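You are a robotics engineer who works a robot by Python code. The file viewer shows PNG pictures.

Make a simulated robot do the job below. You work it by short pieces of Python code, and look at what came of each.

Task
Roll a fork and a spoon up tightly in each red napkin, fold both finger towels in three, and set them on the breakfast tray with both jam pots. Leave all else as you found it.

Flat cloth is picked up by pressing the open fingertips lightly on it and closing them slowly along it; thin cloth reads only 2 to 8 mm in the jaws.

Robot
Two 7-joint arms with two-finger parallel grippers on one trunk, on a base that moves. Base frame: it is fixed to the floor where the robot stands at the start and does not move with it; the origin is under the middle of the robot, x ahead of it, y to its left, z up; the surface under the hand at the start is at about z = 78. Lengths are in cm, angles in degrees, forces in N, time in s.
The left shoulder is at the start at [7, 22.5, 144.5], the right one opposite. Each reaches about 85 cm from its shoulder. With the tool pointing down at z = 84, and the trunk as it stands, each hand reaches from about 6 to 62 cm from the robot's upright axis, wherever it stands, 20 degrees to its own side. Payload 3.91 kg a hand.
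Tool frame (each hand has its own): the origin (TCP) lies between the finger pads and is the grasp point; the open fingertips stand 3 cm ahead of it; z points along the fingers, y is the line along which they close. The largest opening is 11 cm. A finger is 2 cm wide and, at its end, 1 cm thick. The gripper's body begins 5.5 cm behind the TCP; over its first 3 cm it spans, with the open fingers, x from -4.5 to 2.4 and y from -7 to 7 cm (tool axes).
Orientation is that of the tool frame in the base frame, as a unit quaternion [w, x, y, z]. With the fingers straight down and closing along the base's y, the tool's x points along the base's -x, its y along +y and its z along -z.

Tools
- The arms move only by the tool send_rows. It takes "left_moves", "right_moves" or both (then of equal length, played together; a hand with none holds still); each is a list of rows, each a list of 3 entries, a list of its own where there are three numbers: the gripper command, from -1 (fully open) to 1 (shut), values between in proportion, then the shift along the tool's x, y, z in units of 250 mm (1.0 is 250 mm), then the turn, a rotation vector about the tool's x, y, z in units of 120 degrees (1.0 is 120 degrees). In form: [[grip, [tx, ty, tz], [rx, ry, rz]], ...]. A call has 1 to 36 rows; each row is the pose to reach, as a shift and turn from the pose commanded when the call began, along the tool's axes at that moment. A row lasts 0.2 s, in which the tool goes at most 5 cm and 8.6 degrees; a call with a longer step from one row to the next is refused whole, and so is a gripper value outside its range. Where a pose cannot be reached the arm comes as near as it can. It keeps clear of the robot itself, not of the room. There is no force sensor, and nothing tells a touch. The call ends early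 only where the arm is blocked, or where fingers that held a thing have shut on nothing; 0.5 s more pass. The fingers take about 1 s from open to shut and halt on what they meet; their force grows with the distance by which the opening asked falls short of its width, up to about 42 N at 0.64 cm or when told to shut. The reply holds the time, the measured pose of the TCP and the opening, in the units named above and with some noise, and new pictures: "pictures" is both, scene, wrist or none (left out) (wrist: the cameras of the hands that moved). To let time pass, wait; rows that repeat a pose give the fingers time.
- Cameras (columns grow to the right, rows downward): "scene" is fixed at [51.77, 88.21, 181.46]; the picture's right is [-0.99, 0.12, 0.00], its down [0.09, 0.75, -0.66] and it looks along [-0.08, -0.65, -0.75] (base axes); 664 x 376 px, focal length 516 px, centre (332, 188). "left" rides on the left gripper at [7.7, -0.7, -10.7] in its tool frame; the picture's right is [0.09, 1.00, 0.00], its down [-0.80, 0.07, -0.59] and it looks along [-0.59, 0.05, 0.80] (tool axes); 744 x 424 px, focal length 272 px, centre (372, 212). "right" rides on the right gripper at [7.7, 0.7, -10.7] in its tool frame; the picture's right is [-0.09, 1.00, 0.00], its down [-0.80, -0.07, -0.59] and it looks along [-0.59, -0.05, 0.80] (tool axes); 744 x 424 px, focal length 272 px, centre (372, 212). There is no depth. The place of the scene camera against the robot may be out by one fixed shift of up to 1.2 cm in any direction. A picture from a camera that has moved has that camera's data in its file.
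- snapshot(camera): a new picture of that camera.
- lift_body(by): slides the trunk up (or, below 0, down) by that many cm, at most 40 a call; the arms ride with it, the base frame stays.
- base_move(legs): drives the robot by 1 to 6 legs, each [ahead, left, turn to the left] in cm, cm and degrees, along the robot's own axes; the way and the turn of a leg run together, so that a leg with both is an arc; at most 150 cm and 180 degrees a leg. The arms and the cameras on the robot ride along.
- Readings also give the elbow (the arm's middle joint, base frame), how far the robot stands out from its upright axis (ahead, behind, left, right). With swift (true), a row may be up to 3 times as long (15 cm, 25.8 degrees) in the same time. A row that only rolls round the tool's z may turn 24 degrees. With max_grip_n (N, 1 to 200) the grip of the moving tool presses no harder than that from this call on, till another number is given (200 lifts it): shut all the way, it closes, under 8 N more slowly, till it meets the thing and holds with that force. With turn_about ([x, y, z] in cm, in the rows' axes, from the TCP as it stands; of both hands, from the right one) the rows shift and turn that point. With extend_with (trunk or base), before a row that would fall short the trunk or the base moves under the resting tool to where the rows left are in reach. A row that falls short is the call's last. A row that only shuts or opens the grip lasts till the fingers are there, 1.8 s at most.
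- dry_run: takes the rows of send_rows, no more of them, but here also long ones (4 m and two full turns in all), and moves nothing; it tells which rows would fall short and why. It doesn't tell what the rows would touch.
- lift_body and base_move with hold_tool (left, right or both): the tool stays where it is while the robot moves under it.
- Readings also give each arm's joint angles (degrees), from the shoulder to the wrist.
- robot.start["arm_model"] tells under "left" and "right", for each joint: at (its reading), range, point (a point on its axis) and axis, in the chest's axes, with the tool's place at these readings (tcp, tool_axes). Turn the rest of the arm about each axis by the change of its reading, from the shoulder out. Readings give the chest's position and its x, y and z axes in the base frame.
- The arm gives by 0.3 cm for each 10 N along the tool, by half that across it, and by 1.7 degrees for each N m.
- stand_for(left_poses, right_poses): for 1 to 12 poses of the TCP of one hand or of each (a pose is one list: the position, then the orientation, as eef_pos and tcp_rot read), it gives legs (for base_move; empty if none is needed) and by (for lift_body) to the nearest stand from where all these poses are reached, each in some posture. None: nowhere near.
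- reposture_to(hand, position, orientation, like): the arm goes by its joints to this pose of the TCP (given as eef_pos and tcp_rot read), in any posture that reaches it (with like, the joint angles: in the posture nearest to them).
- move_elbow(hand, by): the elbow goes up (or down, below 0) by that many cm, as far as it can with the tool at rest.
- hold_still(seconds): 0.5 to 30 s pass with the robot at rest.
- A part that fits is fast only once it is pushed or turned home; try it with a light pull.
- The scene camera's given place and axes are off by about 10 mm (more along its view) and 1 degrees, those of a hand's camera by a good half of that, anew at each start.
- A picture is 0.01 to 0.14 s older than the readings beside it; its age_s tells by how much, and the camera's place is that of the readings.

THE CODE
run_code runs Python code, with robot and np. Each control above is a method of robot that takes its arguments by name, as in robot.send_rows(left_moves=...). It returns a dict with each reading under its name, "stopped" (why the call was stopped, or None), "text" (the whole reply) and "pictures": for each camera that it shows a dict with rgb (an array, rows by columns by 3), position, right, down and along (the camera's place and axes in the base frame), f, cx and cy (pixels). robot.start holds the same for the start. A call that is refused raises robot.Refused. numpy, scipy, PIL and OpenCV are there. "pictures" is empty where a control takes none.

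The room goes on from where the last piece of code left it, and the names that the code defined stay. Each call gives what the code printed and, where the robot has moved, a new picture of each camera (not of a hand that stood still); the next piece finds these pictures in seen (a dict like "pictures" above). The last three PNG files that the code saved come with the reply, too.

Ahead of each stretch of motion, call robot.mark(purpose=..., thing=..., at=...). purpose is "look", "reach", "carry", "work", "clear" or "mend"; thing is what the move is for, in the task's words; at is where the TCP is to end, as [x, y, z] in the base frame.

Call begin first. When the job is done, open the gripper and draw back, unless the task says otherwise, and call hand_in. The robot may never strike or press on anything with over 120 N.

Request:
begin()

```text
The code runs in /workdir/runs/start0.
time: 0.0
left_eef_pos: [34.93, 13.78, 102.2]
left_tcp_rot: [0.0, 0.0, 1.0, 0.0]
left_opening: 11.0
left_joint angles: [-16.7, -1.6, -10.0, 119.0, -19.1, -103.4, 27.7]
left_elbow: [0.3, 21.3, 115.2]
right_eef_pos: [40.71, -17.61, 92.12]
right_tcp_rot: [0.0, 0.0, 1.0, 0.0]
right_opening: 11.0
right_joint angles: [-7.6, 1.0, -9.8, 95.6, 8.0, -87.9, 1.9]
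right_elbow: [5.0, -22.7, 114.5]
trunk travel left (down, up): [-94.0, 0.0]
robot x, y, heading: [0.08, 0.05, 0.0]
stands out: [45.0, 26.0, 28.0, 28.0]
chest position: [0.31, -0.02, 144.48]
chest axes: [[1.0, 0.0, -0.0022], [0.0, 1.0, 0.0001], [0.0022, -0.0001, 1.0]]
at 0 s; pictures: scene, right, left
```

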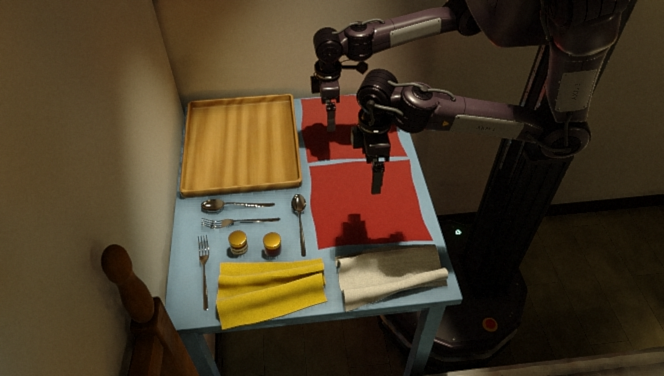

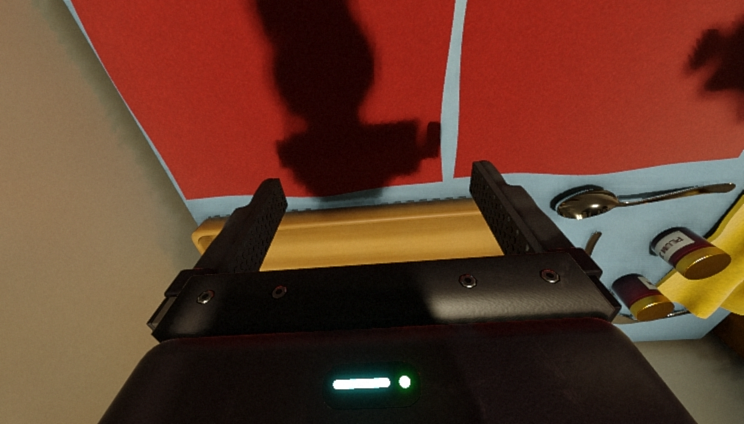

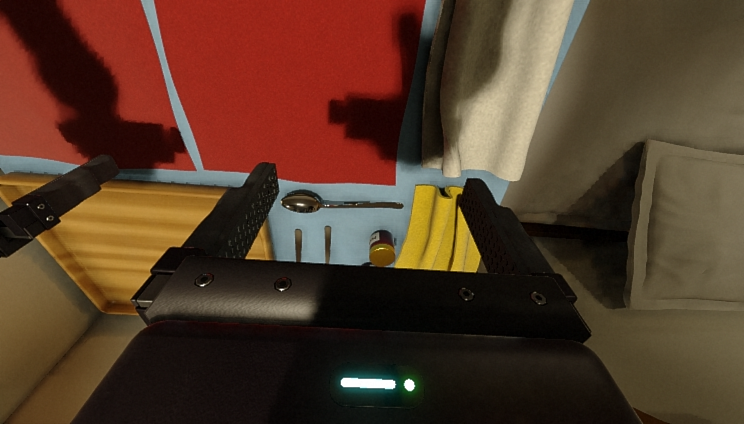

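```python
from PIL import Image
import cv2, json
st=robot.start
print(st.keys())
for k,v in st['pictures'].items():
    print(k,{a:(b if a!='rgb' else b.shape) for a,b in v.items()})
print(st['arm_model'])
print(st['text'])
def save(img,name,s=1,box=None):
    im=Image.fromarray(np.asarray(img).astype(np.uint8))
    if box: im=im.crop(box)
    im=im.resize((int(im.width*s),int(im.height*s)),Image.LANCZOS)
    im.save(name)
save(st['pictures']['scene']['rgb'],'s0.png',4,(150,70,480,350))
```

```text
dict_keys(['stopped', 'text', 'time', 'left_eef_pos', 'left_tcp_rot', 'left_opening', 'left_joint angles', 'left_elbow', 'right_eef_pos', 'right_tcp_rot', 'right_opening', 'right_joint angles', 'right_elbow', 'trunk travel left (down, up)', 'robot x, y, heading', 'stands out', 'chest position', 'chest axes', 'pictures', 'arm_model'])
scene {'position': array([ 51.77,  88.21, 181.46]), 'right': array([-0.9932,  0.1164,  0.    ]), 'down': array([ 0.0875,  0.7468, -0.6593]), 'along': array([-0.0768, -0.6548, -0.7519]), 'f': 516.5, 'cx': 332.0, 'cy': 188.0, 'age_s': 0.032, 'rgb': (376, 664, 3)}
right {'position': array([ 32.98, -16.89, 102.94]), 'right': array([8.88e-02, 9.96e-01, 3.00e-04]), 'down': array([ 0.8016, -0.0716,  0.5936]), 'along': array([ 0.5913, -0.0525, -0.8048]), 'f': 272.3, 'cx': 372.0, 'cy': 212.0, 'age_s': 0.036, 'rgb': (424, 744, 3)}
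left {'position': array([ 27.13,  13.17, 112.86]), 'right': array([-8.760e-02,  9.961e-01,  8.000e-04]), 'down': array([0.8017, 0.07  , 0.5936]), 'along': array([ 0.5913,  0.0526, -0.8047]), 'f': 272.3, 'cx': 372.0, 'cy': 212.0, 'age_s': 0.048, 'rgb': (424, 744, 3)}
{'left': {'at': [-16.66, -1.56, -9.97, 118.96, -19.07, -103.42, 27.72], 'range': [[-66.0, 170.0], [-23.0, 147.0], [-147.0, 147.0], [2.0, 144.0], [-84.0, 84.0], [-115.0, 115.0], [-172.0, 172.0]], 'point': [[6.69, 15.52, 0.03], [6.69, 22.52, 0.03], [4.13, 22.27, -8.59], [0.04, 21.35, -29.27], [27.96, 17.19, -24.86], [34.42, 13.8, -23.1], [34.44, 13.8, -28.6]], 'axis': [[0.0, -1.0, 0.0001], [0.9587, 0.0, -0.2846], [0.2845, 0.0274, 0.9583], [-0.1583, -0.9845, 0.0752], [-0.2089, 0.1078, 0.972], [-0.465, -0.8853, -0.0018], [-0.0035, -0.0002, 1.0]], 'slides': [False, False, False, False, False, False, False], 'tcp': [34.48, 13.8, -42.1], 'tool_axes': [[-1.0, -0.0001, -0.0035], [-0.0001, 1.0, 0.0002], [0.0035, 0.0002, -1.0]]}, 'right': {'at': [-7.56, 1.03, -9.78, 95.61, 7.95, -87.89, 1.89], 'range': [[-66.0, 170.0], [-23.0, 147.0], [-147.0, 147.0], [2.0, 144.0], [-84.0, 84.0], [-115.0, 115.0], [-172.0, 172.0]], 'point': [[6.69, -15.48, 0.04], [6.69, -22.48, 0.04], [5.52, -22.65, -8.89], [4.76, -22.69, -29.97], [32.75, -17.83, -32.91], [40.25, -17.58, -33.16], [40.27, -17.58, -38.66]], 'axis': [[0.0, -1.0, 0.0001], [-0.9916, 0.0, 0.1295], [-0.1294, -0.0181, -0.9914], [0.1707, -0.9853, -0.0043], [-0.0333, -0.0015, -0.9994], [0.0328, -0.9995, 0.0004], [0.0035, -0.0002, -1.0]], 'slides': [False, False, False, False, False, False, False], 'tcp': [40.31, -17.58, -52.16], 'tool_axes': [[-1.0, 0.0002, -0.0035], [0.0002, 1.0, -0.0002], [0.0035, -0.0002, -1.0]]}}
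time: 0.0
left_eef_pos: [34.93, 13.78, 102.2]
left_tcp_rot: [0.0, 0.0, 1.0, 0.0]
left_opening: 11.0
left_joint angles: [-16.7, -1.6, -10.0, 119.0, -19.1, -103.4, 27.7]
left_elbow: [0.3, 21.3, 115.2]
right_eef_pos: [40.71, -17.61, 92.12]
right_tcp_rot: [0.0, 0.0, 1.0, 0.0]
right_opening: 11.0
right_joint angles: [-7.6, 1.0, -9.8, 95.6, 8.0, -87.9, 1.9]
right_elbow: [5.0, -22.7, 114.5]
trunk travel left (down, up): [-94.0, 0.0]
robot x, y, heading: [0.08, 0.05, 0.0]
stands out: [45.0, 26.0, 28.0, 28.0]
chest position: [0.31, -0.02, 144.48]
chest axes: [[1.0, 0.0, -0.0022], [0.0, 1.0, 0.0001], [0.0022, -0.0001, 1.0]]
at 0 s; pictures: s0.png
```

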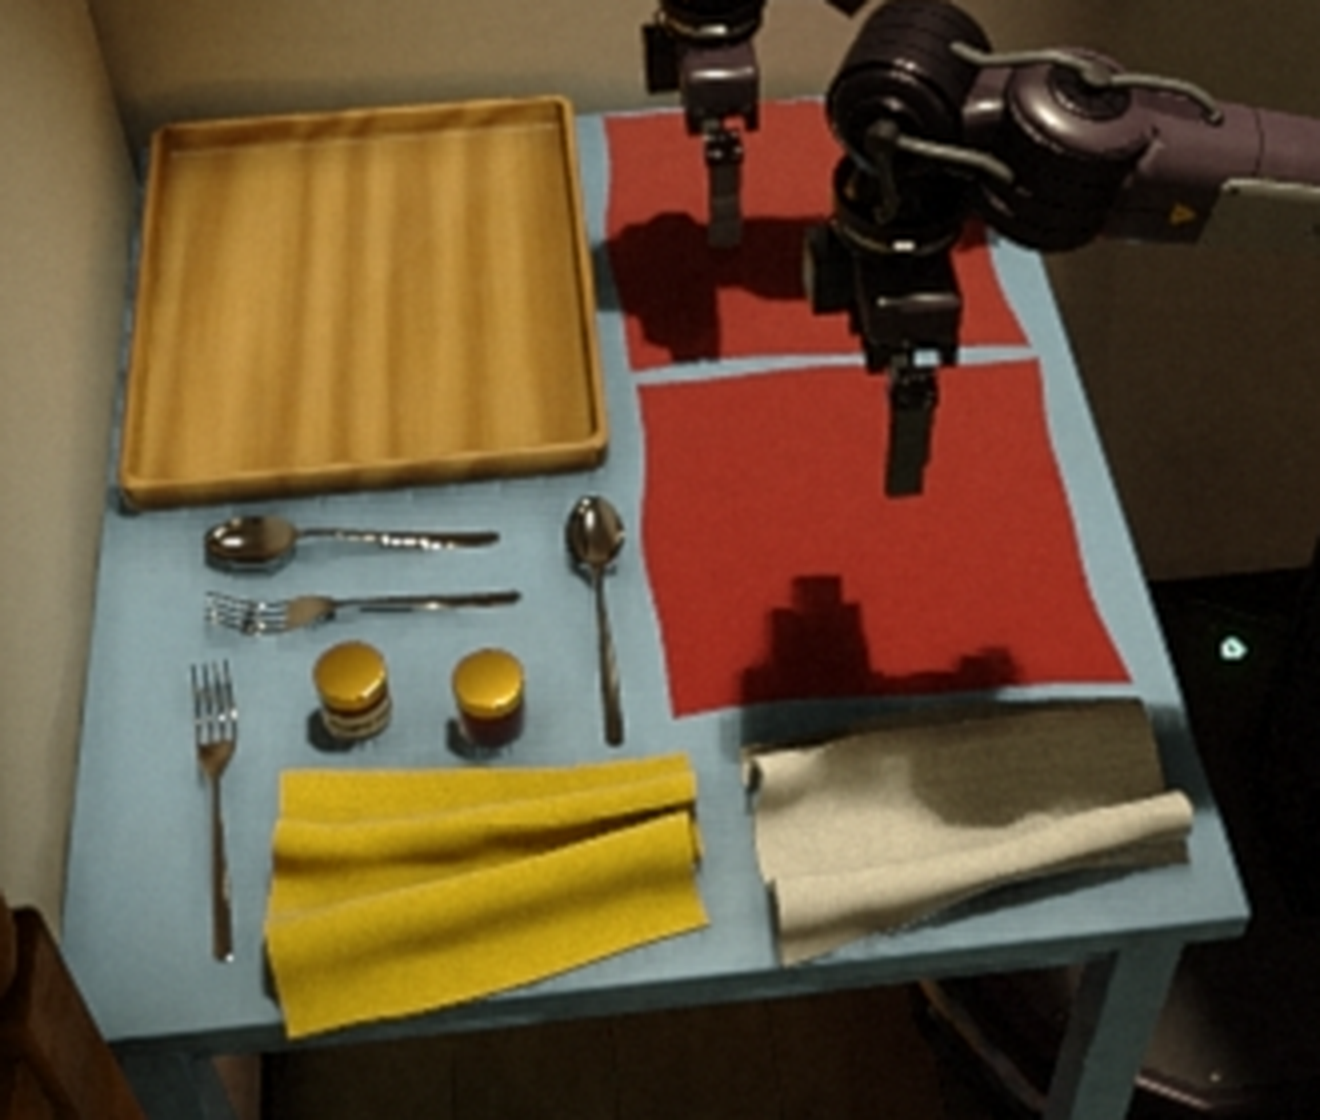

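```python
from scipy.spatial.transform import Rotation as Rot
def ray(c,u,v):
    d=np.array(c['along'])+(u-c['cx'])/c['f']*np.array(c['right'])+(v-c['cy'])/c['f']*np.array(c['down'])
    return d
def bp(c,u,v,z=78):
    d=ray(c,u,v); p=np.array(c['position']); return p+d*(z-p[2])/d[2]
def proj(c,P):
    P=np.asarray(P,float)-np.array(c['position'])
    a=P@np.array(c['along'])
    return np.stack([c['cx']+c['f']*(P@np.array(c['right']))/a, c['cy']+c['f']*(P@np.array(c['down']))/a],-1)
def rect(c,name,xr=(15,100),yr=(-50,60),z=78,s=10,grid=5,gain=1.0):
    # picture: up=+x, left=+y
    xs=np.arange(xr[1],xr[0],-1/s); ys=np.arange(yr[1],yr[0],-1/s)
    X,Y=np.meshgrid(xs,ys,indexing='ij')
    P=np.stack([X,Y,np.full_like(X,z)],-1)
    uv=proj(c,P).astype(np.float32)
    a=(P-np.array(c['position']))@np.array(c['along'])
    uv[a<0]=-10
    im=cv2.remap(np.ascontiguousarray(c['rgb']).astype(np.uint8),uv[...,0]-0.5,uv[...,1]-0.5,cv2.INTER_CUBIC)
    im=np.clip(im*gain,0,255).astype(np.uint8)
    if grid:
        ov=im.copy()
        for x in range(int(np.ceil(xr[0]/grid))*grid,int(xr[1])+1,grid):
            r=int((xr[1]-x)*s); cv2.line(ov,(0,r),(im.shape[1],r),(255,255,255),1)
        for y in range(int(np.ceil(yr[0]/grid))*grid,int(yr[1])+1,grid):
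            q=int((yr[1]-y)*s); cv2.line(ov,(q,0),(q,im.shape[0]),(255,255,255),1)
        im=cv2.addWeighted(ov,0.25,im,0.75,0)
        for x in range(int(np.ceil(xr[0]/grid))*grid,int(xr[1])+1,grid):
            r=int((xr[1]-x)*s); cv2.putText(im,str(x),(2,r-2),0,0.4,(0,255,0),1)
        for y in range(int(np.ceil(yr[0]/grid))*grid,int(yr[1])+1,grid):
            q=int((yr[1]-y)*s); cv2.putText(im,str(y),(q+2,12),0,0.4,(0,255,0),1)
    if name: Image.fromarray(im).save(name)
    return im
P0=st['pictures']
rect(P0['scene'],'r0.png');rect(P0['left'],'r1.png');rect(P0['right'],'r2.png')
```

```text
at 0 s; pictures: r0.png, r1.png, r2.png
```

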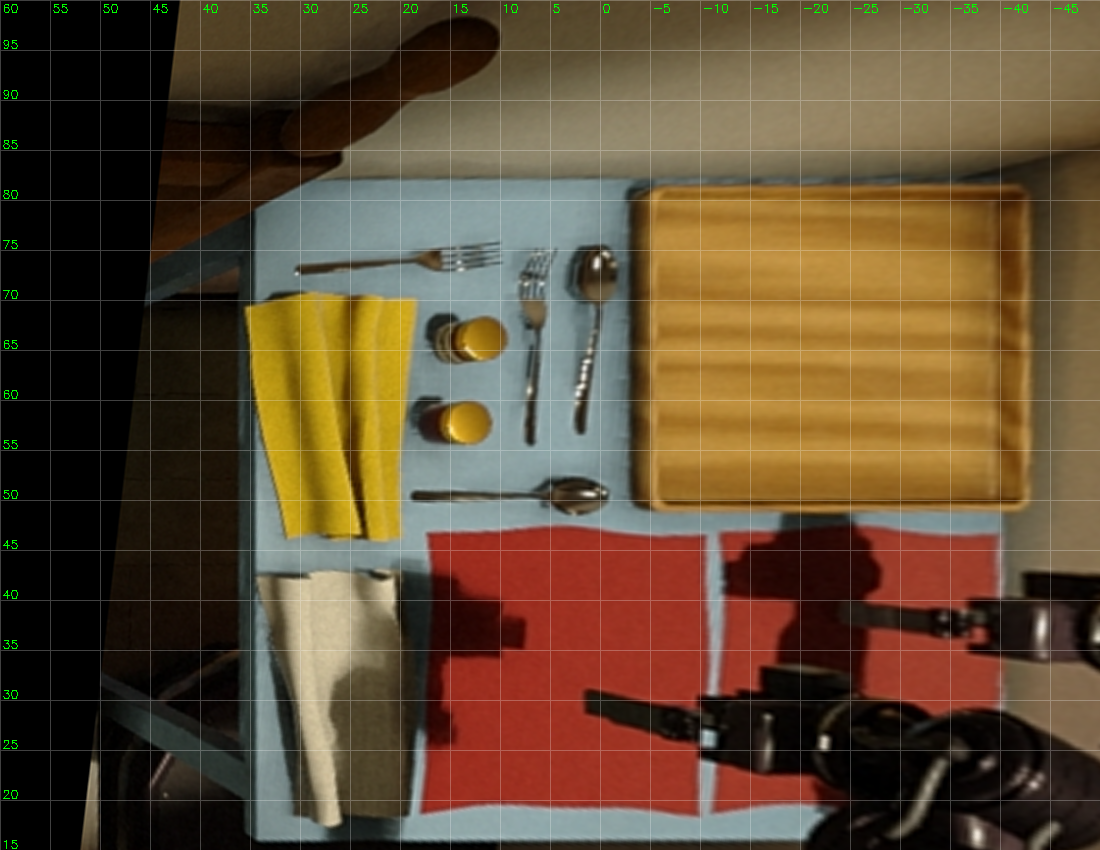

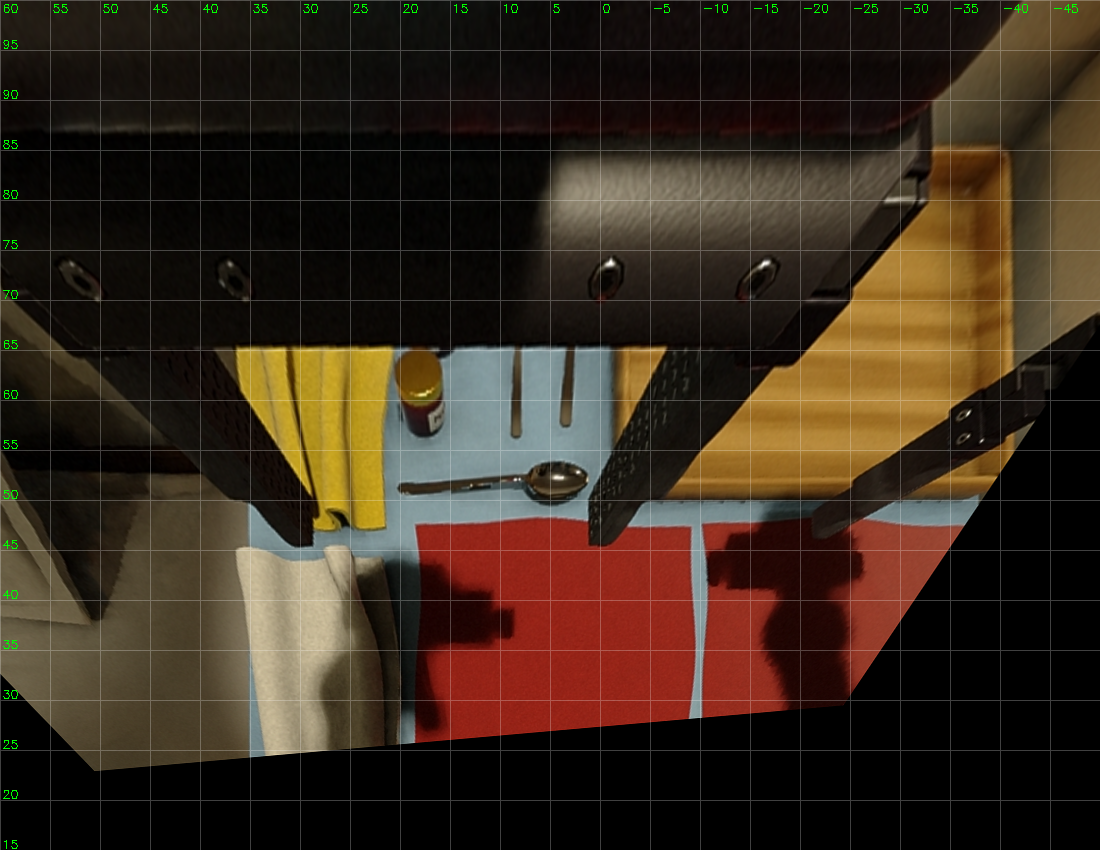

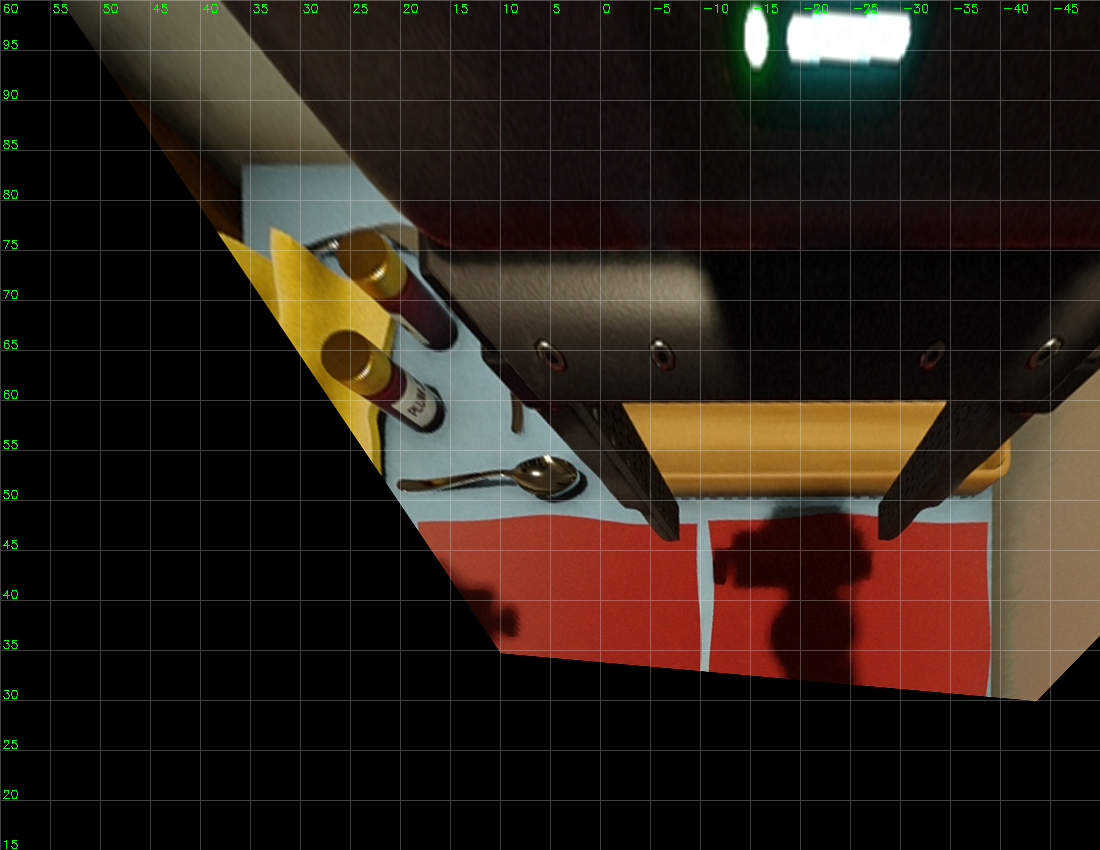

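```python
r=robot.snapshot(camera='scene'); print(r.keys(), r['text'])
def snap(cam,n=1):
    ims=[]
    for i in range(n):
        r=robot.snapshot(camera=cam); c=dict(r['pictures'][cam]); ims.append(c['rgb'].astype(float))
    c['rgb']=np.clip(np.mean(ims,0)+0.5,0,255).astype(np.uint8)
    return c
S0=snap('scene',4); L0=snap('left',2); R0=snap('right',2)
save(S0['rgb'],'s0.png',5,(200,230,470,340))
save(L0['rgb'],'s1.png',4,(270,0,600,280))
save(R0['rgb'],'s2.png',5,(530,140,744,350))
d=robot.dry_run(left_moves=[[-1,[-39.5/25,6/25,21/25],[0,0,0]]])
print(d)
```

```text
dict_keys(['stopped', 'text', 'taken', 'pictures']) taken
{'stopped': None, 'text': 'left hand would fall short: row 1 (row 1: the arm is stretched; short by 14.8 cm and 0.0 degrees; no clear posture reaches the last pose from here; it does with the base 10.0 cm ahead and 0.0 to the left and the trunk moved by -30.0; with extend_with the robot looks for a place from which the rows are in reach)', 'left hand would fall short': 'row 1 (row 1: the arm is stretched; short by 14.8 cm and 0.0 degrees; no clear posture reaches the last pose from here; it does with the base 10.0 cm ahead and 0.0 to the left and the trunk moved by -30.0; with extend_with the robot looks for a place from which the rows are in reach)', 'pictures': {}}
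at 0 s; pictures: scene, s0.png, s1.png, s2.png
```

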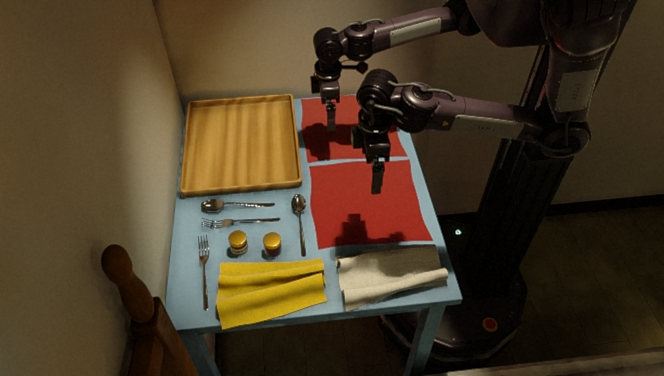

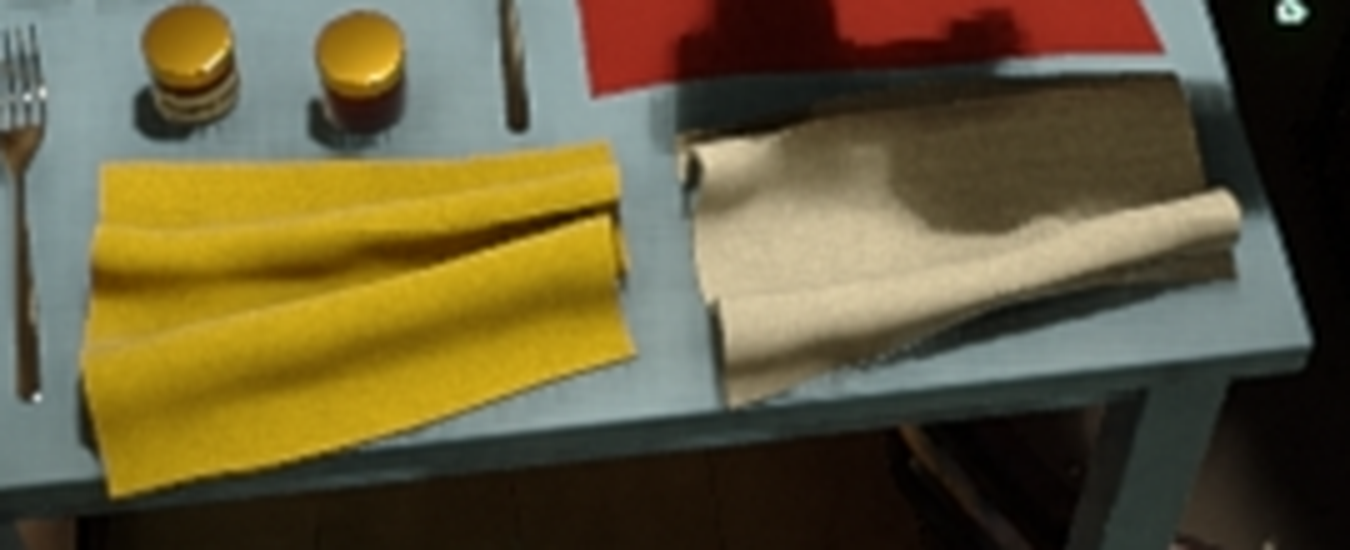

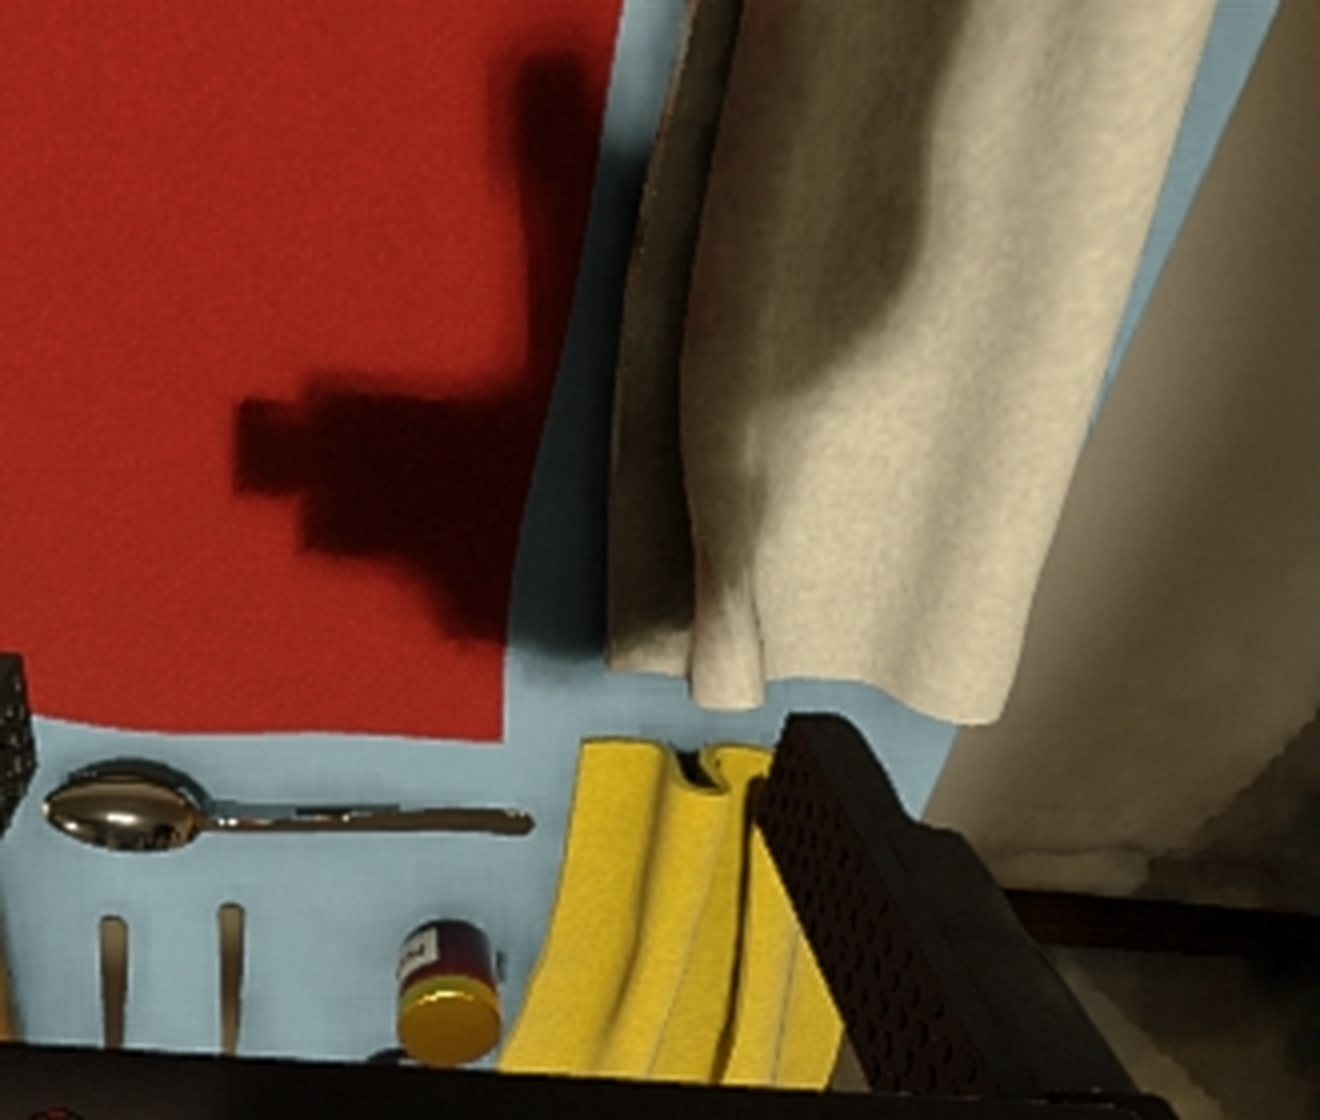

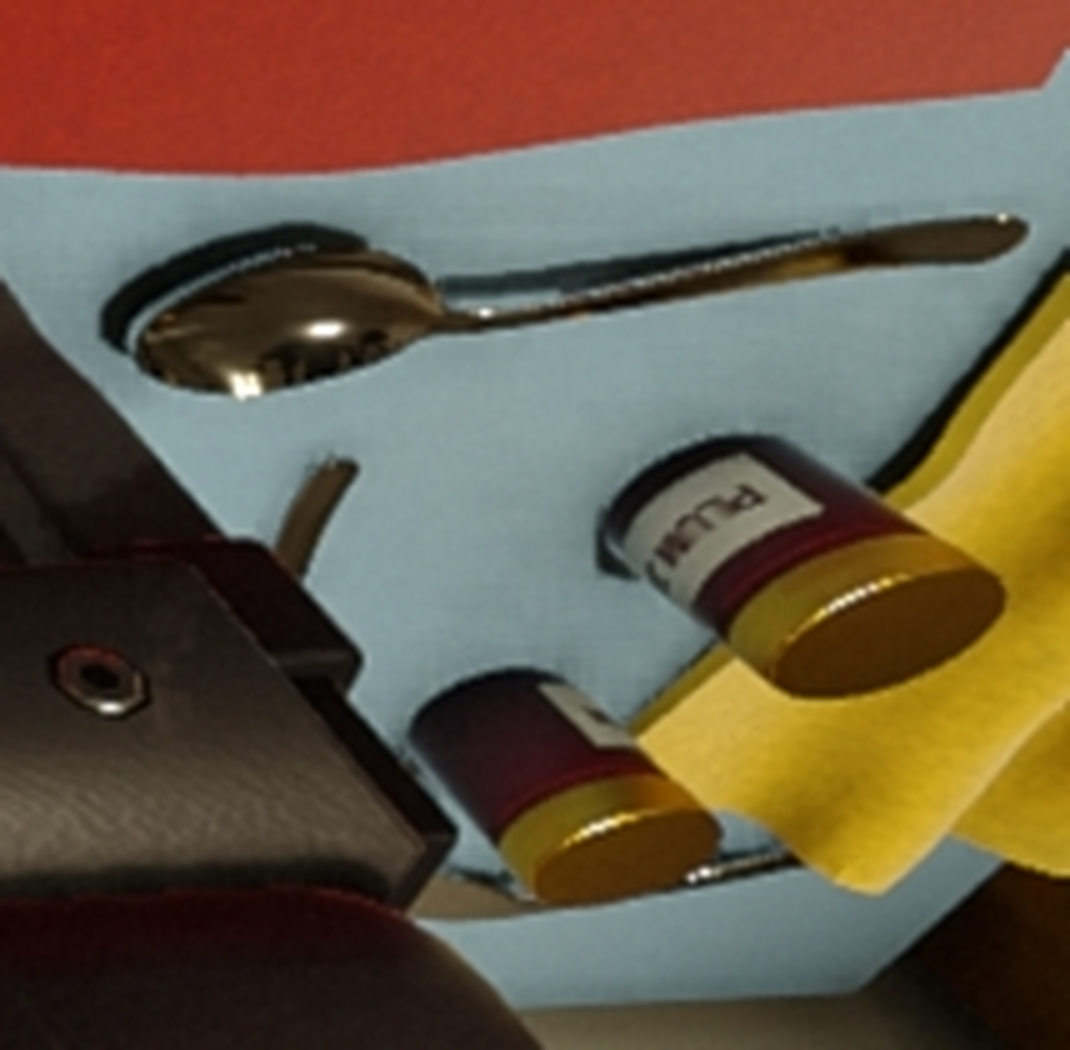

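```python
def tri(obs):
    A=np.zeros((3,3));b=np.zeros(3)
    for c,u,v in obs:
        d=ray(c,u,v);d/=np.linalg.norm(d);M=np.eye(3)-np.outer(d,d);A+=M;b+=M@np.array(c['position'])
    p=np.linalg.solve(A,b)
    return p,[np.round(proj(c,p)-[u,v],1) for c,u,v in obs]
def zoom(c,box,name,s=8,step=10,gain=1.0):
    im=Image.fromarray(np.clip(c['rgb']*gain,0,255).astype(np.uint8)).crop(box); im=np.array(im.resize((im.width*s,im.height*s),Image.BICUBIC))
    for u in range((box[0]//step+1)*step,box[2],step):
        x=(u-box[0])*s; cv2.line(im,(x,0),(x,8),(0,255,0),1); cv2.putText(im,str(u),(x-12,20),0,0.4,(0,255,0),1)
    for v in range((box[1]//step+1)*step,box[3],step):
        y=(v-box[1])*s; cv2.line(im,(0,y),(8,y),(0,255,0),1); cv2.putText(im,str(v),(10,y+4),0,0.4,(0,255,0),1)
    if name: Image.fromarray(im).save(name)
    return im
def redmask(c):
    a=c['rgb'].astype(float)
    return ((a[...,0]>1.9*a[...,1])&(a[...,0]>1.9*a[...,2])&(a[...,0]>25)).astype(np.uint8)
for nm,c in (('S',S0),('L',L0),('R',R0)):
    m=redmask(c); m=cv2.morphologyEx(m,cv2.MORPH_OPEN,np.ones((2,2),np.uint8))
    cs,_=cv2.findContours(m,cv2.RETR_EXTERNAL,cv2.CHAIN_APPROX_NONE)
    for k in cs:
        if cv2.contourArea(k)>1500:
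            ap=cv2.approxPolyDP(k,4,True)[:,0]
            print(nm,[(tuple(int(x) for x in p),np.round(bp(c,*p)[:2],1).tolist()) for p in ap])
```

```text
S [((409, 161), [18.7, -9.3]), ((384, 163), [25.8, -9.4]), ((376, 194), [29.9, 1.6]), ((372, 163), [29.1, -9.8]), ((311, 168), [46.1, -9.8]), ((320, 249), [46.4, 17.2]), ((432, 240), [18.9, 17.8]), ((422, 220), [19.9, 11.4])]
S [((359, 99), [28.5, -37.8]), ((331, 100), [37.2, -38.3]), ((337, 108), [35.9, -34.3]), ((334, 132), [38.1, -23.6]), ((327, 130), [40.0, -24.7]), ((329, 112), [38.5, -32.7]), ((323, 99), [39.7, -39.1]), ((303, 101), [46.0, -38.9]), ((309, 162), [46.4, -12.2]), ((366, 158), [30.4, -11.9]), ((350, 140), [33.9, -19.7]), ((352, 128), [32.6, -24.7]), ((360, 125), [30.0, -25.7])]
L [((155, 0), [28.1, -8.7]), ((170, 69), [34.5, -9.4]), ((205, 169), [47.2, -8.9]), ((252, 174), [47.5, -2.4]), ((259, 165), [45.9, -1.2]), ((271, 164), [45.6, 0.6]), ((277, 179), [48.0, 1.1]), ((395, 185), [47.5, 18.4]), ((398, 136), [40.0, 17.8]), ((426, 0), [25.7, 18.6])]
L [((0, 0), [29.5, -24.3]), ((0, 154), [47.3, -36.3]), ((82, 166), [48.3, -26.1]), ((109, 155), [46.2, -21.5]), ((119, 169), [48.3, -21.1]), ((195, 170), [47.5, -10.4]), ((176, 125), [41.1, -10.9]), ((140, 0), [28.3, -10.2])]
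R [((469, 0), [33.0, -9.8]), ((455, 177), [47.6, -9.5]), ((473, 176), [47.6, -7.7]), ((480, 162), [46.1, -7.2]), ((490, 163), [46.3, -6.2]), ((500, 174), [47.6, -4.9]), ((580, 175), [48.5, 3.3]), ((738, 157), [47.8, 18.2]), ((742, 151), [47.1, 18.1]), ((743, 0), [34.7, 9.9])]
R [((72, 0), [30.4, -38.4]), ((112, 79), [35.6, -38.9]), ((187, 199), [47.7, -38.6]), ((256, 196), [48.0, -30.9]), ((266, 183), [46.5, -29.3]), ((278, 180), [46.3, -28.0]), ((284, 197), [48.4, -27.9]), ((442, 181), [47.9, -10.8]), ((440, 117), [41.2, -11.4]), ((455, 0), [32.9, -10.8])]
at 0 s; pictures: none, as the robot has not moved
```

```python
from scipy.optimize import least_squares
from scipy.interpolate import PchipInterpolator
AM=st['arm_model']
def q2R(q): return Rot.from_quat([q[1],q[2],q[3],q[0]])
def R2q(R):
    q=R.as_quat(); return [float(q[3]),float(q[0]),float(q[1]),float(q[2])]
DOWN=q2R([0,0,1,0])
def ori(yaw=0,pitch=0,roll=0):
    # yaw about base z first; then pitch about base y (+: hand's body leans to +x, fingers point back); roll about base x (+: body leans to -y)
    return Rot.from_euler('x',roll,degrees=True)*Rot.from_euler('y',pitch,degrees=True)*Rot.from_euler('z',yaw,degrees=True)*DOWN
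def fk(h,q,chest):
    m=AM[h]; R=np.eye(3); t=np.zeros(3); pts=[]
    for i in range(7):
        p=np.array(m['point'][i]);a=np.array(m['axis'][i]);a/=np.linalg.norm(a)
        pts.append(R@p+t)
        Ri=Rot.from_rotvec(a*np.radians(q[i]-m['at'][i])).as_matrix()
        t=t+R@(p-Ri@p); R=R@Ri
    tcp=R@np.array(m['tcp'])+t; T=R@np.array(m['tool_axes']).T
    return tcp+chest,T,np.array(pts)+chest
def ik(h,p,R,chest,q0,w=0.003):
    rg=np.array(AM[h]['range']); Rm=R.as_matrix(); q0=np.clip(np.array(q0,float),rg[:,0]+1.1,rg[:,1]-1.1)
    def f(q):
        t,T,_=fk(h,q,chest)
        return np.r_[t-p,Rot.from_matrix(T@Rm.T).as_rotvec()*30,w*(q-q0)]
    s=least_squares(f,q0,bounds=(rg[:,0]+1,rg[:,1]-1))
    return s.x,np.linalg.norm(s.fun[:6])
last=st
CMD={h:[np.array(st[h+'_eef_pos'],float),DOWN,-1.0] for h in('left','right')}
def G(op): return float(np.clip(1-2*op/11,-1,1))
def OP(g): return (1-g)*5.5
ch=np.array(st['chest position'])
for bx,lz in((8,-25),(10,-20),(10,-25),(10,-30),(12,-20)):
    c=ch+[bx,0,lz]
    print('stand',bx,lz)
    for h,p,R in (('left',[74.5,21,81],ori(-90)),('left',[51.3,10,81],ori(-90)),('right',[67,2.5,81],ori(0)),('right',[66,8,81],ori(0)),('left',[24,4,81],ori(-90)),('right',[24,-24,81],ori(90)),('right',[43,-24,81],ori(90))):
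        q,e=ik(h,np.array(p,float),R,c,st[h+'_joint angles'])
        print(h,p,np.round(q),round(e,2),'elbow',np.round(fk(h,q,c)[2][3]))
```

```text
stand 8 -25
left [74.5, 21, 81] [ 52.   3.   1.  37. -37. -89. -56.] 0.01 elbow [ 40.  24. 103.]
left [51.3, 10, 81] [   3.  -16.   -1.  104.  -45. -113.  -46.] 0.0 elbow [18. 14. 91.]
right [67, 2.5, 81] [ 39. -18. -22.  52.  11. -95.  16.] 0.0 elbow [ 34. -13.  99.]
right [66, 8, 81] [ 43. -22. -22.  45.  -2. -92.  32.] 0.01 elbow [ 35. -11. 101.]
left [24, 4, 81] [ -34.   12.  -37.  136.  -45. -106.   -9.] 0.0 elbow [-0. 27. 94.]
right [24, -24, 81] [ -44.   34.  -27.  143.   83.  -93. -131.] 2.21 elbow [ -2. -38. 100.]
right [43, -24, 81] [ -15.   -9.   10.  125.  -19. -109.  -85.] 0.0 elbow [  9. -18.  90.]
stand 10 -20
left [74.5, 21, 81] [ 47.   4.  -2.  37. -38. -83. -54.] 0.01 elbow [ 40.  24. 106.]
left [51.3, 10, 81] [  -1.  -12.   -3.  101.  -50. -105.  -38.] 0.0 elbow [18. 16. 95.]
right [67, 2.5, 81] [ 34. -17. -23.  52.  12. -90.  16.] 0.0 elbow [ 35. -13. 102.]
right [66, 8, 81] [ 38. -22. -25.  44.   8. -87.  25.] 0.01 elbow [ 35. -10. 104.]
left [24, 4, 81] [-29.  20. -41. 129. -50. -97.   5.] 0.0 elbow [ 4. 32. 99.]
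right [24, -24, 81] [ -65.  -10.   -4.  142.   32.  -75. -128.] 0.03 elbow [ -9. -17. 110.]
right [43, -24, 81] [ -21.  -10.   12.  122.  -26. -100.  -79.] 0.0 elbow [  8. -18.  96.]
stand 10 -25
left [74.5, 21, 81] [ 47.   2.   5.  45. -44. -93. -51.] 0.01 elbow [ 40.  24. 100.]
left [51.3, 10, 81] [  -1.  -16.   -2.  108.  -44. -114.  -46.] 0.0 elbow [19. 14. 91.]
right [67, 2.5, 81] [ 35. -16. -24.  60.  12. -98.  17.] 0.0 elbow [ 35. -13.  97.]
right [66, 8, 81] [ 38. -22. -27.  52.  13. -95.  21.] 0.0 elbow [ 35. -11.  99.]
left [24, 4, 81] [ -35.   15.  -40.  137.  -46. -106.   -4.] 0.0 elbow [ 2. 29. 95.]
right [24, -24, 81] [ -50.   24.  -23.  143.   83.  -87. -140.] 2.98 elbow [ -3. -34. 100.]
right [43, -24, 81] [ -20.  -10.   10.  129.  -18. -108.  -86.] 0.0 elbow [  9. -18.  91.]
stand 10 -30
left [74.5, 21, 81] [  48.   -2.   11.   52.  -46. -103.  -51.] 0.0 elbow [41. 22. 96.]
left [51.3, 10, 81] [   1.   -1.  -20.  115.   -0. -114.  -70.] 1.74 elbow [19. 22. 85.]
right [67, 2.5, 81] [  37.  -16.  -25.   65.   11. -105.   18.] 0.0 elbow [ 36. -14.  93.]
right [66, 8, 81] [  39.  -21.  -28.   58.   13. -103.   22.] 0.0 elbow [ 36. -11.  94.]
left [24, 4, 81] [ -35.   13.  -43.  143.  -40. -114.  -10.] 0.49 elbow [ 1. 28. 89.]
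right [24, -24, 81] [-49. -22.  26. 143. -83. -87. -40.] 8.04 elbow [ -3. -12.  95.]
right [43, -24, 81] [ -19.   -1.    3.  135.   -0. -114.  -93.] 1.11 elbow [  9. -22.  86.]
stand 12 -20
left [74.5, 21, 81] [ 42.   4.   1.  46. -44. -87. -49.] 0.01 elbow [ 41.  24. 104.]
left [51.3, 10, 81] [  -5.  -11.   -4.  104.  -50. -105.  -38.] 0.0 elbow [18. 16. 95.]
right [67, 2.5, 81] [ 30. -15. -25.  59.  13. -92.  17.] 0.0 elbow [ 35. -14. 101.]
right [66, 8, 81] [ 33. -21. -28.  51.  14. -90.  21.] 0.0 elbow [ 36. -11. 102.]
left [24, 4, 81] [-28.  24. -46. 130. -51. -97.  11.] 0.0 elbow [ 7. 33. 99.]
right [24, -24, 81] [ -65.  -22.   -5.  142.   48.  -71. -154.] 0.31 elbow [ -5. -11. 111.]
right [43, -24, 81] [-25. -10.  12. 125. -26. -99. -80.] 0.0 elbow [  8. -18.  97.]
at 0 s; pictures: none, as the robot has not moved
```

```python
HS=('left','right')
def sync(r,hs=HS):
    for h in hs:
        CMD[h][0]=np.array(r[h+'_eef_pos'],float); CMD[h][1]=q2R(r[h+'_tcp_rot'])
def plan(h,wps,v=4.0,w=7.5,n=None,ease=True):
    """wps: list of (pos or None, Rot or None, opening or None[, speed]); returns list of (p,R,g)"""
    p0,R0,g0=CMD[h]; P=[p0];RV=[np.zeros(3)];Gs=[g0];T=[0];Rp=R0
    for wp in wps:
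        p=P[-1] if wp[0] is None else np.array(wp[0],float); R=Rp if wp[1] is None else wp[1]
        g=Gs[-1] if wp[2] is None else G(wp[2]); vv=wp[3] if len(wp)>3 else v
        dt=max(np.linalg.norm(p-P[-1])/vv,np.degrees((Rp.inv()*R).magnitude())/w,abs(g-Gs[-1])/0.5,0.3)
        P.append(p);RV.append((R0.inv()*R).as_rotvec());Gs.append(g);T.append(T[-1]+dt);Rp=R
    T=np.array(T);Y=np.c_[np.array(P),np.array(RV),Gs]
    f=PchipInterpolator(T,Y)
    def samp(N):
        u=np.arange(N+1)/N
        if ease and N>2:
            k=min(1.5/N,0.4); uu=np.linspace(0,1,400); sp=np.clip(np.minimum(uu,1-uu)/k,0,1)*0.75+0.25
            s=np.r_[0,np.cumsum((sp[1:]+sp[:-1])/2)]; u=np.interp(u,uu,s/s[-1])
        return f(u*T[-1])
    N=n or int(np.ceil(T[-1]+(1 if ease else 0)))
    while True:
        y=samp(N); Rs=[R0*Rot.from_rotvec(a) for a in y[:,3:6]]
        dp=np.linalg.norm(np.diff(y[:,:3],axis=0),axis=1).max(); da=max(np.degrees((Rs[i].inv()*Rs[i+1]).magnitude()) for i in range(N))
        if dp<4.9 and da<8.45: break
        N+=1
    return [(y[i,:3],Rs[i],float(y[i,6])) for i in range(1,N+1)]
def torows(h,ps):
    p0,R0,_=CMD[h]
    return [[float(np.clip(g,-1,1)),(R0.inv().apply(p-p0)/25).tolist(),(np.degrees((R0.inv()*R).as_rotvec())/120).tolist()] for p,R,g in ps]
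def report(r,hs=HS):
    if r['stopped']: print('STOPPED',r['stopped'])
    for h in hs:
        e=np.array(r[h+'_eef_pos'])-CMD[h][0]; a=np.degrees((q2R(r[h+'_tcp_rot'])*CMD[h][1].inv()).as_rotvec())
        print(h,'pos',r[h+'_eef_pos'],'err',np.round(e,2),np.round(a,1),'open',r[h+'_opening'],'q',np.round(r[h+'_joint angles']).astype(int).tolist(),'elb',r[h+'_elbow'])
    print('t',r['time'],'chest',r['chest position'],'base',r['robot x, y, heading'])
def send(L=None,R=None,dry=False,quiet=False,**kw):
    global last
    d={h:ps for h,ps in (('left',L),('right',R)) if ps}
    n=max(len(p) for p in d.values())
    for h in d: d[h]=list(d[h])+[d[h][-1]]*(n-len(d[h]))
    if dry:
        if n>36:
            idx=np.unique(np.round(np.linspace(0,n-1,36)).astype(int)); d={h:[d[h][i] for i in idx] for h in d}
        r=robot.dry_run(**{h+'_moves':torows(h,d[h]) for h in d}); print('dry',n,r['text']); return r
    for i in range(0,n,36):
        r=robot.send_rows(**{h+'_moves':torows(h,d[h][i:i+36]) for h in d},**kw); last=r
        for h in d: CMD[h]=list(d[h][i:i+36][-1])
        if r['stopped'] or 'short' in r['text']:
            print(r['text']); break
    if not quiet: report(r,list(d))
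    return r
def go(L=None,R=None,v=4.0,w=7.5,dry=False,ease=True,**kw):
    pl=plan('left',L,v,w,ease=ease) if L else None; pr=plan('right',R,v,w,ease=ease) if R else None
    if pl and pr:
        n=max(len(pl),len(pr)); pl=plan('left',L,v,w,n,ease); pr=plan('right',R,v,w,n,ease)
    return send(pl,pr,dry=dry,**kw)
def grip(L=None,R=None,**kw):
    f=lambda h,o:None if o is None else [(CMD[h][0],CMD[h][1],G(o))]
    return send(f('left',L),f('right',R),**kw)
robot.mark(purpose='reach',thing='spoon',at=[45,13.8,102])
r=robot.lift_body(by=-20,hold_tool='both'); last=r; report(r)
r=robot.base_move(legs=[[10,0,0]]); last=r; report(r); print(r['text'])
sync(r)
```

```text
left pos [34.93, 13.77, 102.2] err [ 0.   -0.01  0.  ] [0.  0.1 0. ] open 11.0 q [-16, -2, -10, 120, -19, -104, 27] elb [0.4, 21.2, 114.7]
right pos [40.7, -17.61, 92.13] err [-0.01  0.    0.01] [0.  0.1 0. ] open 11.0 q [-8, 1, -10, 96, 8, -89, 2] elb [5.0, -22.8, 114.0]
t 1.1 chest [0.31, -0.02, 144.01] base [0.08, 0.05, 0.0]
left pos [45.02, 13.78, 102.18] err [10.09  0.   -0.02] [0.  0.2 0. ] open 11.0 q [-17, -2, -10, 120, -19, -104, 27] elb [10.4, 21.2, 114.7]
right pos [50.81, -17.59, 92.12] err [10.1   0.02  0.  ] [0.  0.1 0. ] open 11.0 q [-8, 1, -10, 96, 8, -89, 2] elb [15.01, -22.8, 114.0]
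t 2.9 chest [10.49, -0.02, 144.01] base [9.88, -0.11, -0.2]
time: 2.9
left_eef_pos: [45.02, 13.78, 102.18]
left_tcp_rot: [-0.002, 0.0, 1.0, 0.0]
left_opening: 11.0
left_joint angles: [-16.6, -1.8, -10.0, 119.6, -18.8, -104.2, 27.4]
left_elbow: [10.4, 21.2, 114.7]
right_eef_pos: [50.81, -17.59, 92.12]
right_tcp_rot: [-0.001, 0.0, 1.0, 0.0]
right_opening: 11.0
right_joint angles: [-7.7, 1.2, -9.9, 96.5, 7.9, -88.7, 2.0]
right_elbow: [15.01, -22.8, 114.0]
trunk travel left (down, up): [-93.5, 0.5]
robot x, y, heading: [9.88, -0.11, -0.2]
stands out: [45.0, 26.0, 28.0, 28.0]
chest position: [10.49, -0.02, 144.01]
chest axes: [[1.0, 0.0, -0.0031], [0.0, 1.0, 0.0001], [0.0031, -0.0001, 1.0]]
at 3 s; pictures: scene, right, left
```

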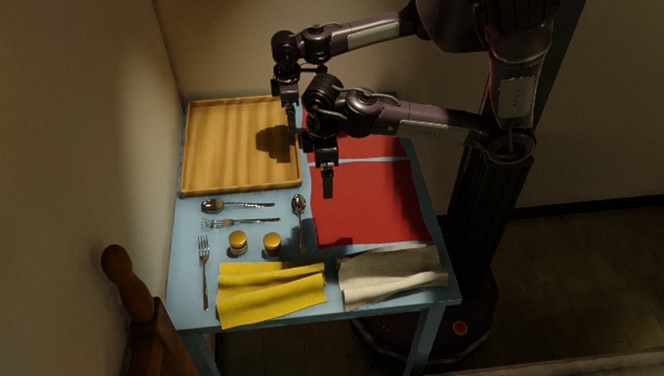

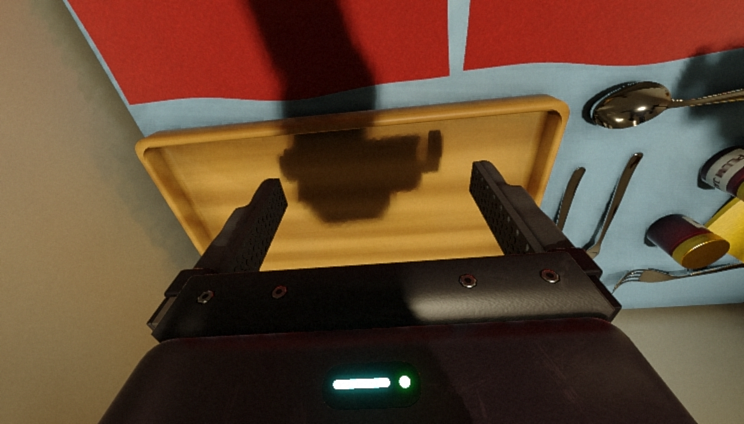

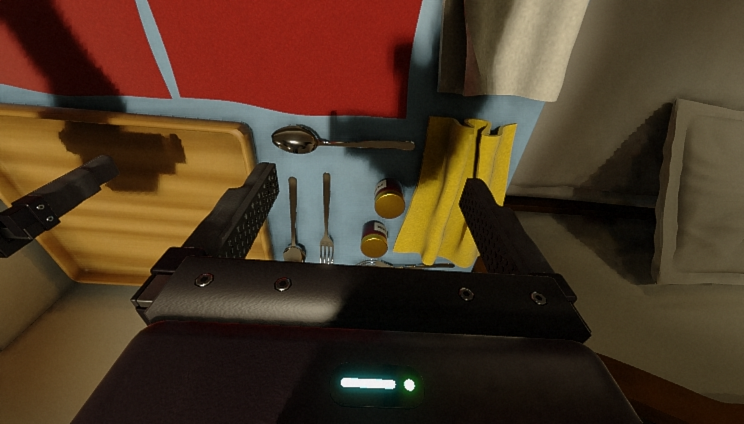

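```python
L1=seen['left'];R1=seen['right'];S1=seen['scene']
zoom(L1,(260,100,430,280),'s0.png',6)
zoom(R1,(540,60,744,320),'s1.png',4,20)
for nm,c in (('L',L1),('R',R1)):
    m=redmask(c); m=cv2.morphologyEx(m,cv2.MORPH_OPEN,np.ones((2,2),np.uint8))
    cs,_=cv2.findContours(m,cv2.RETR_EXTERNAL,cv2.CHAIN_APPROX_NONE)
    for k in cs:
        if cv2.contourArea(k)>1500:
            ap=cv2.approxPolyDP(k,4,True)[:,0]
            print(nm,[(tuple(int(x) for x in p),np.round(bp(c,*p)[:2],1).tolist()) for p in ap])
```

```text
L [((603, 358), [104.8, 80.1]), ((613, 375), [114.0, 88.7]), ((628, 377), [114.9, 93.8]), ((618, 382), [118.2, 93.0]), ((629, 399), [129.8, 104.3]), ((687, 423), [149.1, 140.2]), ((743, 423), [147.4, 160.9]), ((741, 405), [131.4, 144.8]), ((721, 404), [131.2, 137.4])]
L [((149, 0), [38.2, -9.3]), ((182, 97), [47.5, -9.0]), ((300, 115), [48.4, 5.1]), ((405, 119), [47.8, 18.3]), ((408, 62), [41.4, 17.7]), ((422, 0), [35.8, 18.1])]
L [((0, 0), [39.6, -24.3]), ((0, 83), [47.8, -29.8]), ((59, 95), [48.6, -23.7]), ((171, 98), [47.8, -10.4]), ((135, 0), [38.4, -10.7])]
R [((611, 326), [88.1, 18.6]), ((604, 320), [86.2, 16.7]), ((569, 319), [85.4, 11.0]), ((539, 330), [88.3, 7.1]), ((524, 324), [86.2, 4.2]), ((496, 330), [87.6, -0.0]), ((500, 323), [85.6, 0.2]), ((479, 326), [86.1, -3.0]), ((467, 338), [89.7, -4.6]), ((607, 333), [90.2, 18.8])]
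R [((465, 70), [47.6, -9.6]), ((535, 62), [47.5, -4.0]), ((642, 65), [48.5, 4.7]), ((743, 48), [48.0, 12.1]), ((743, 0), [44.8, 10.0]), ((472, 0), [43.1, -9.6])]
R [((69, 0), [40.5, -38.6]), ((131, 104), [47.7, -38.6]), ((193, 97), [47.7, -32.9]), ((288, 101), [48.7, -24.8]), ((449, 75), [47.9, -10.9]), ((447, 0), [42.9, -11.4])]
at 3 s; pictures: s0.png, s1.png
```

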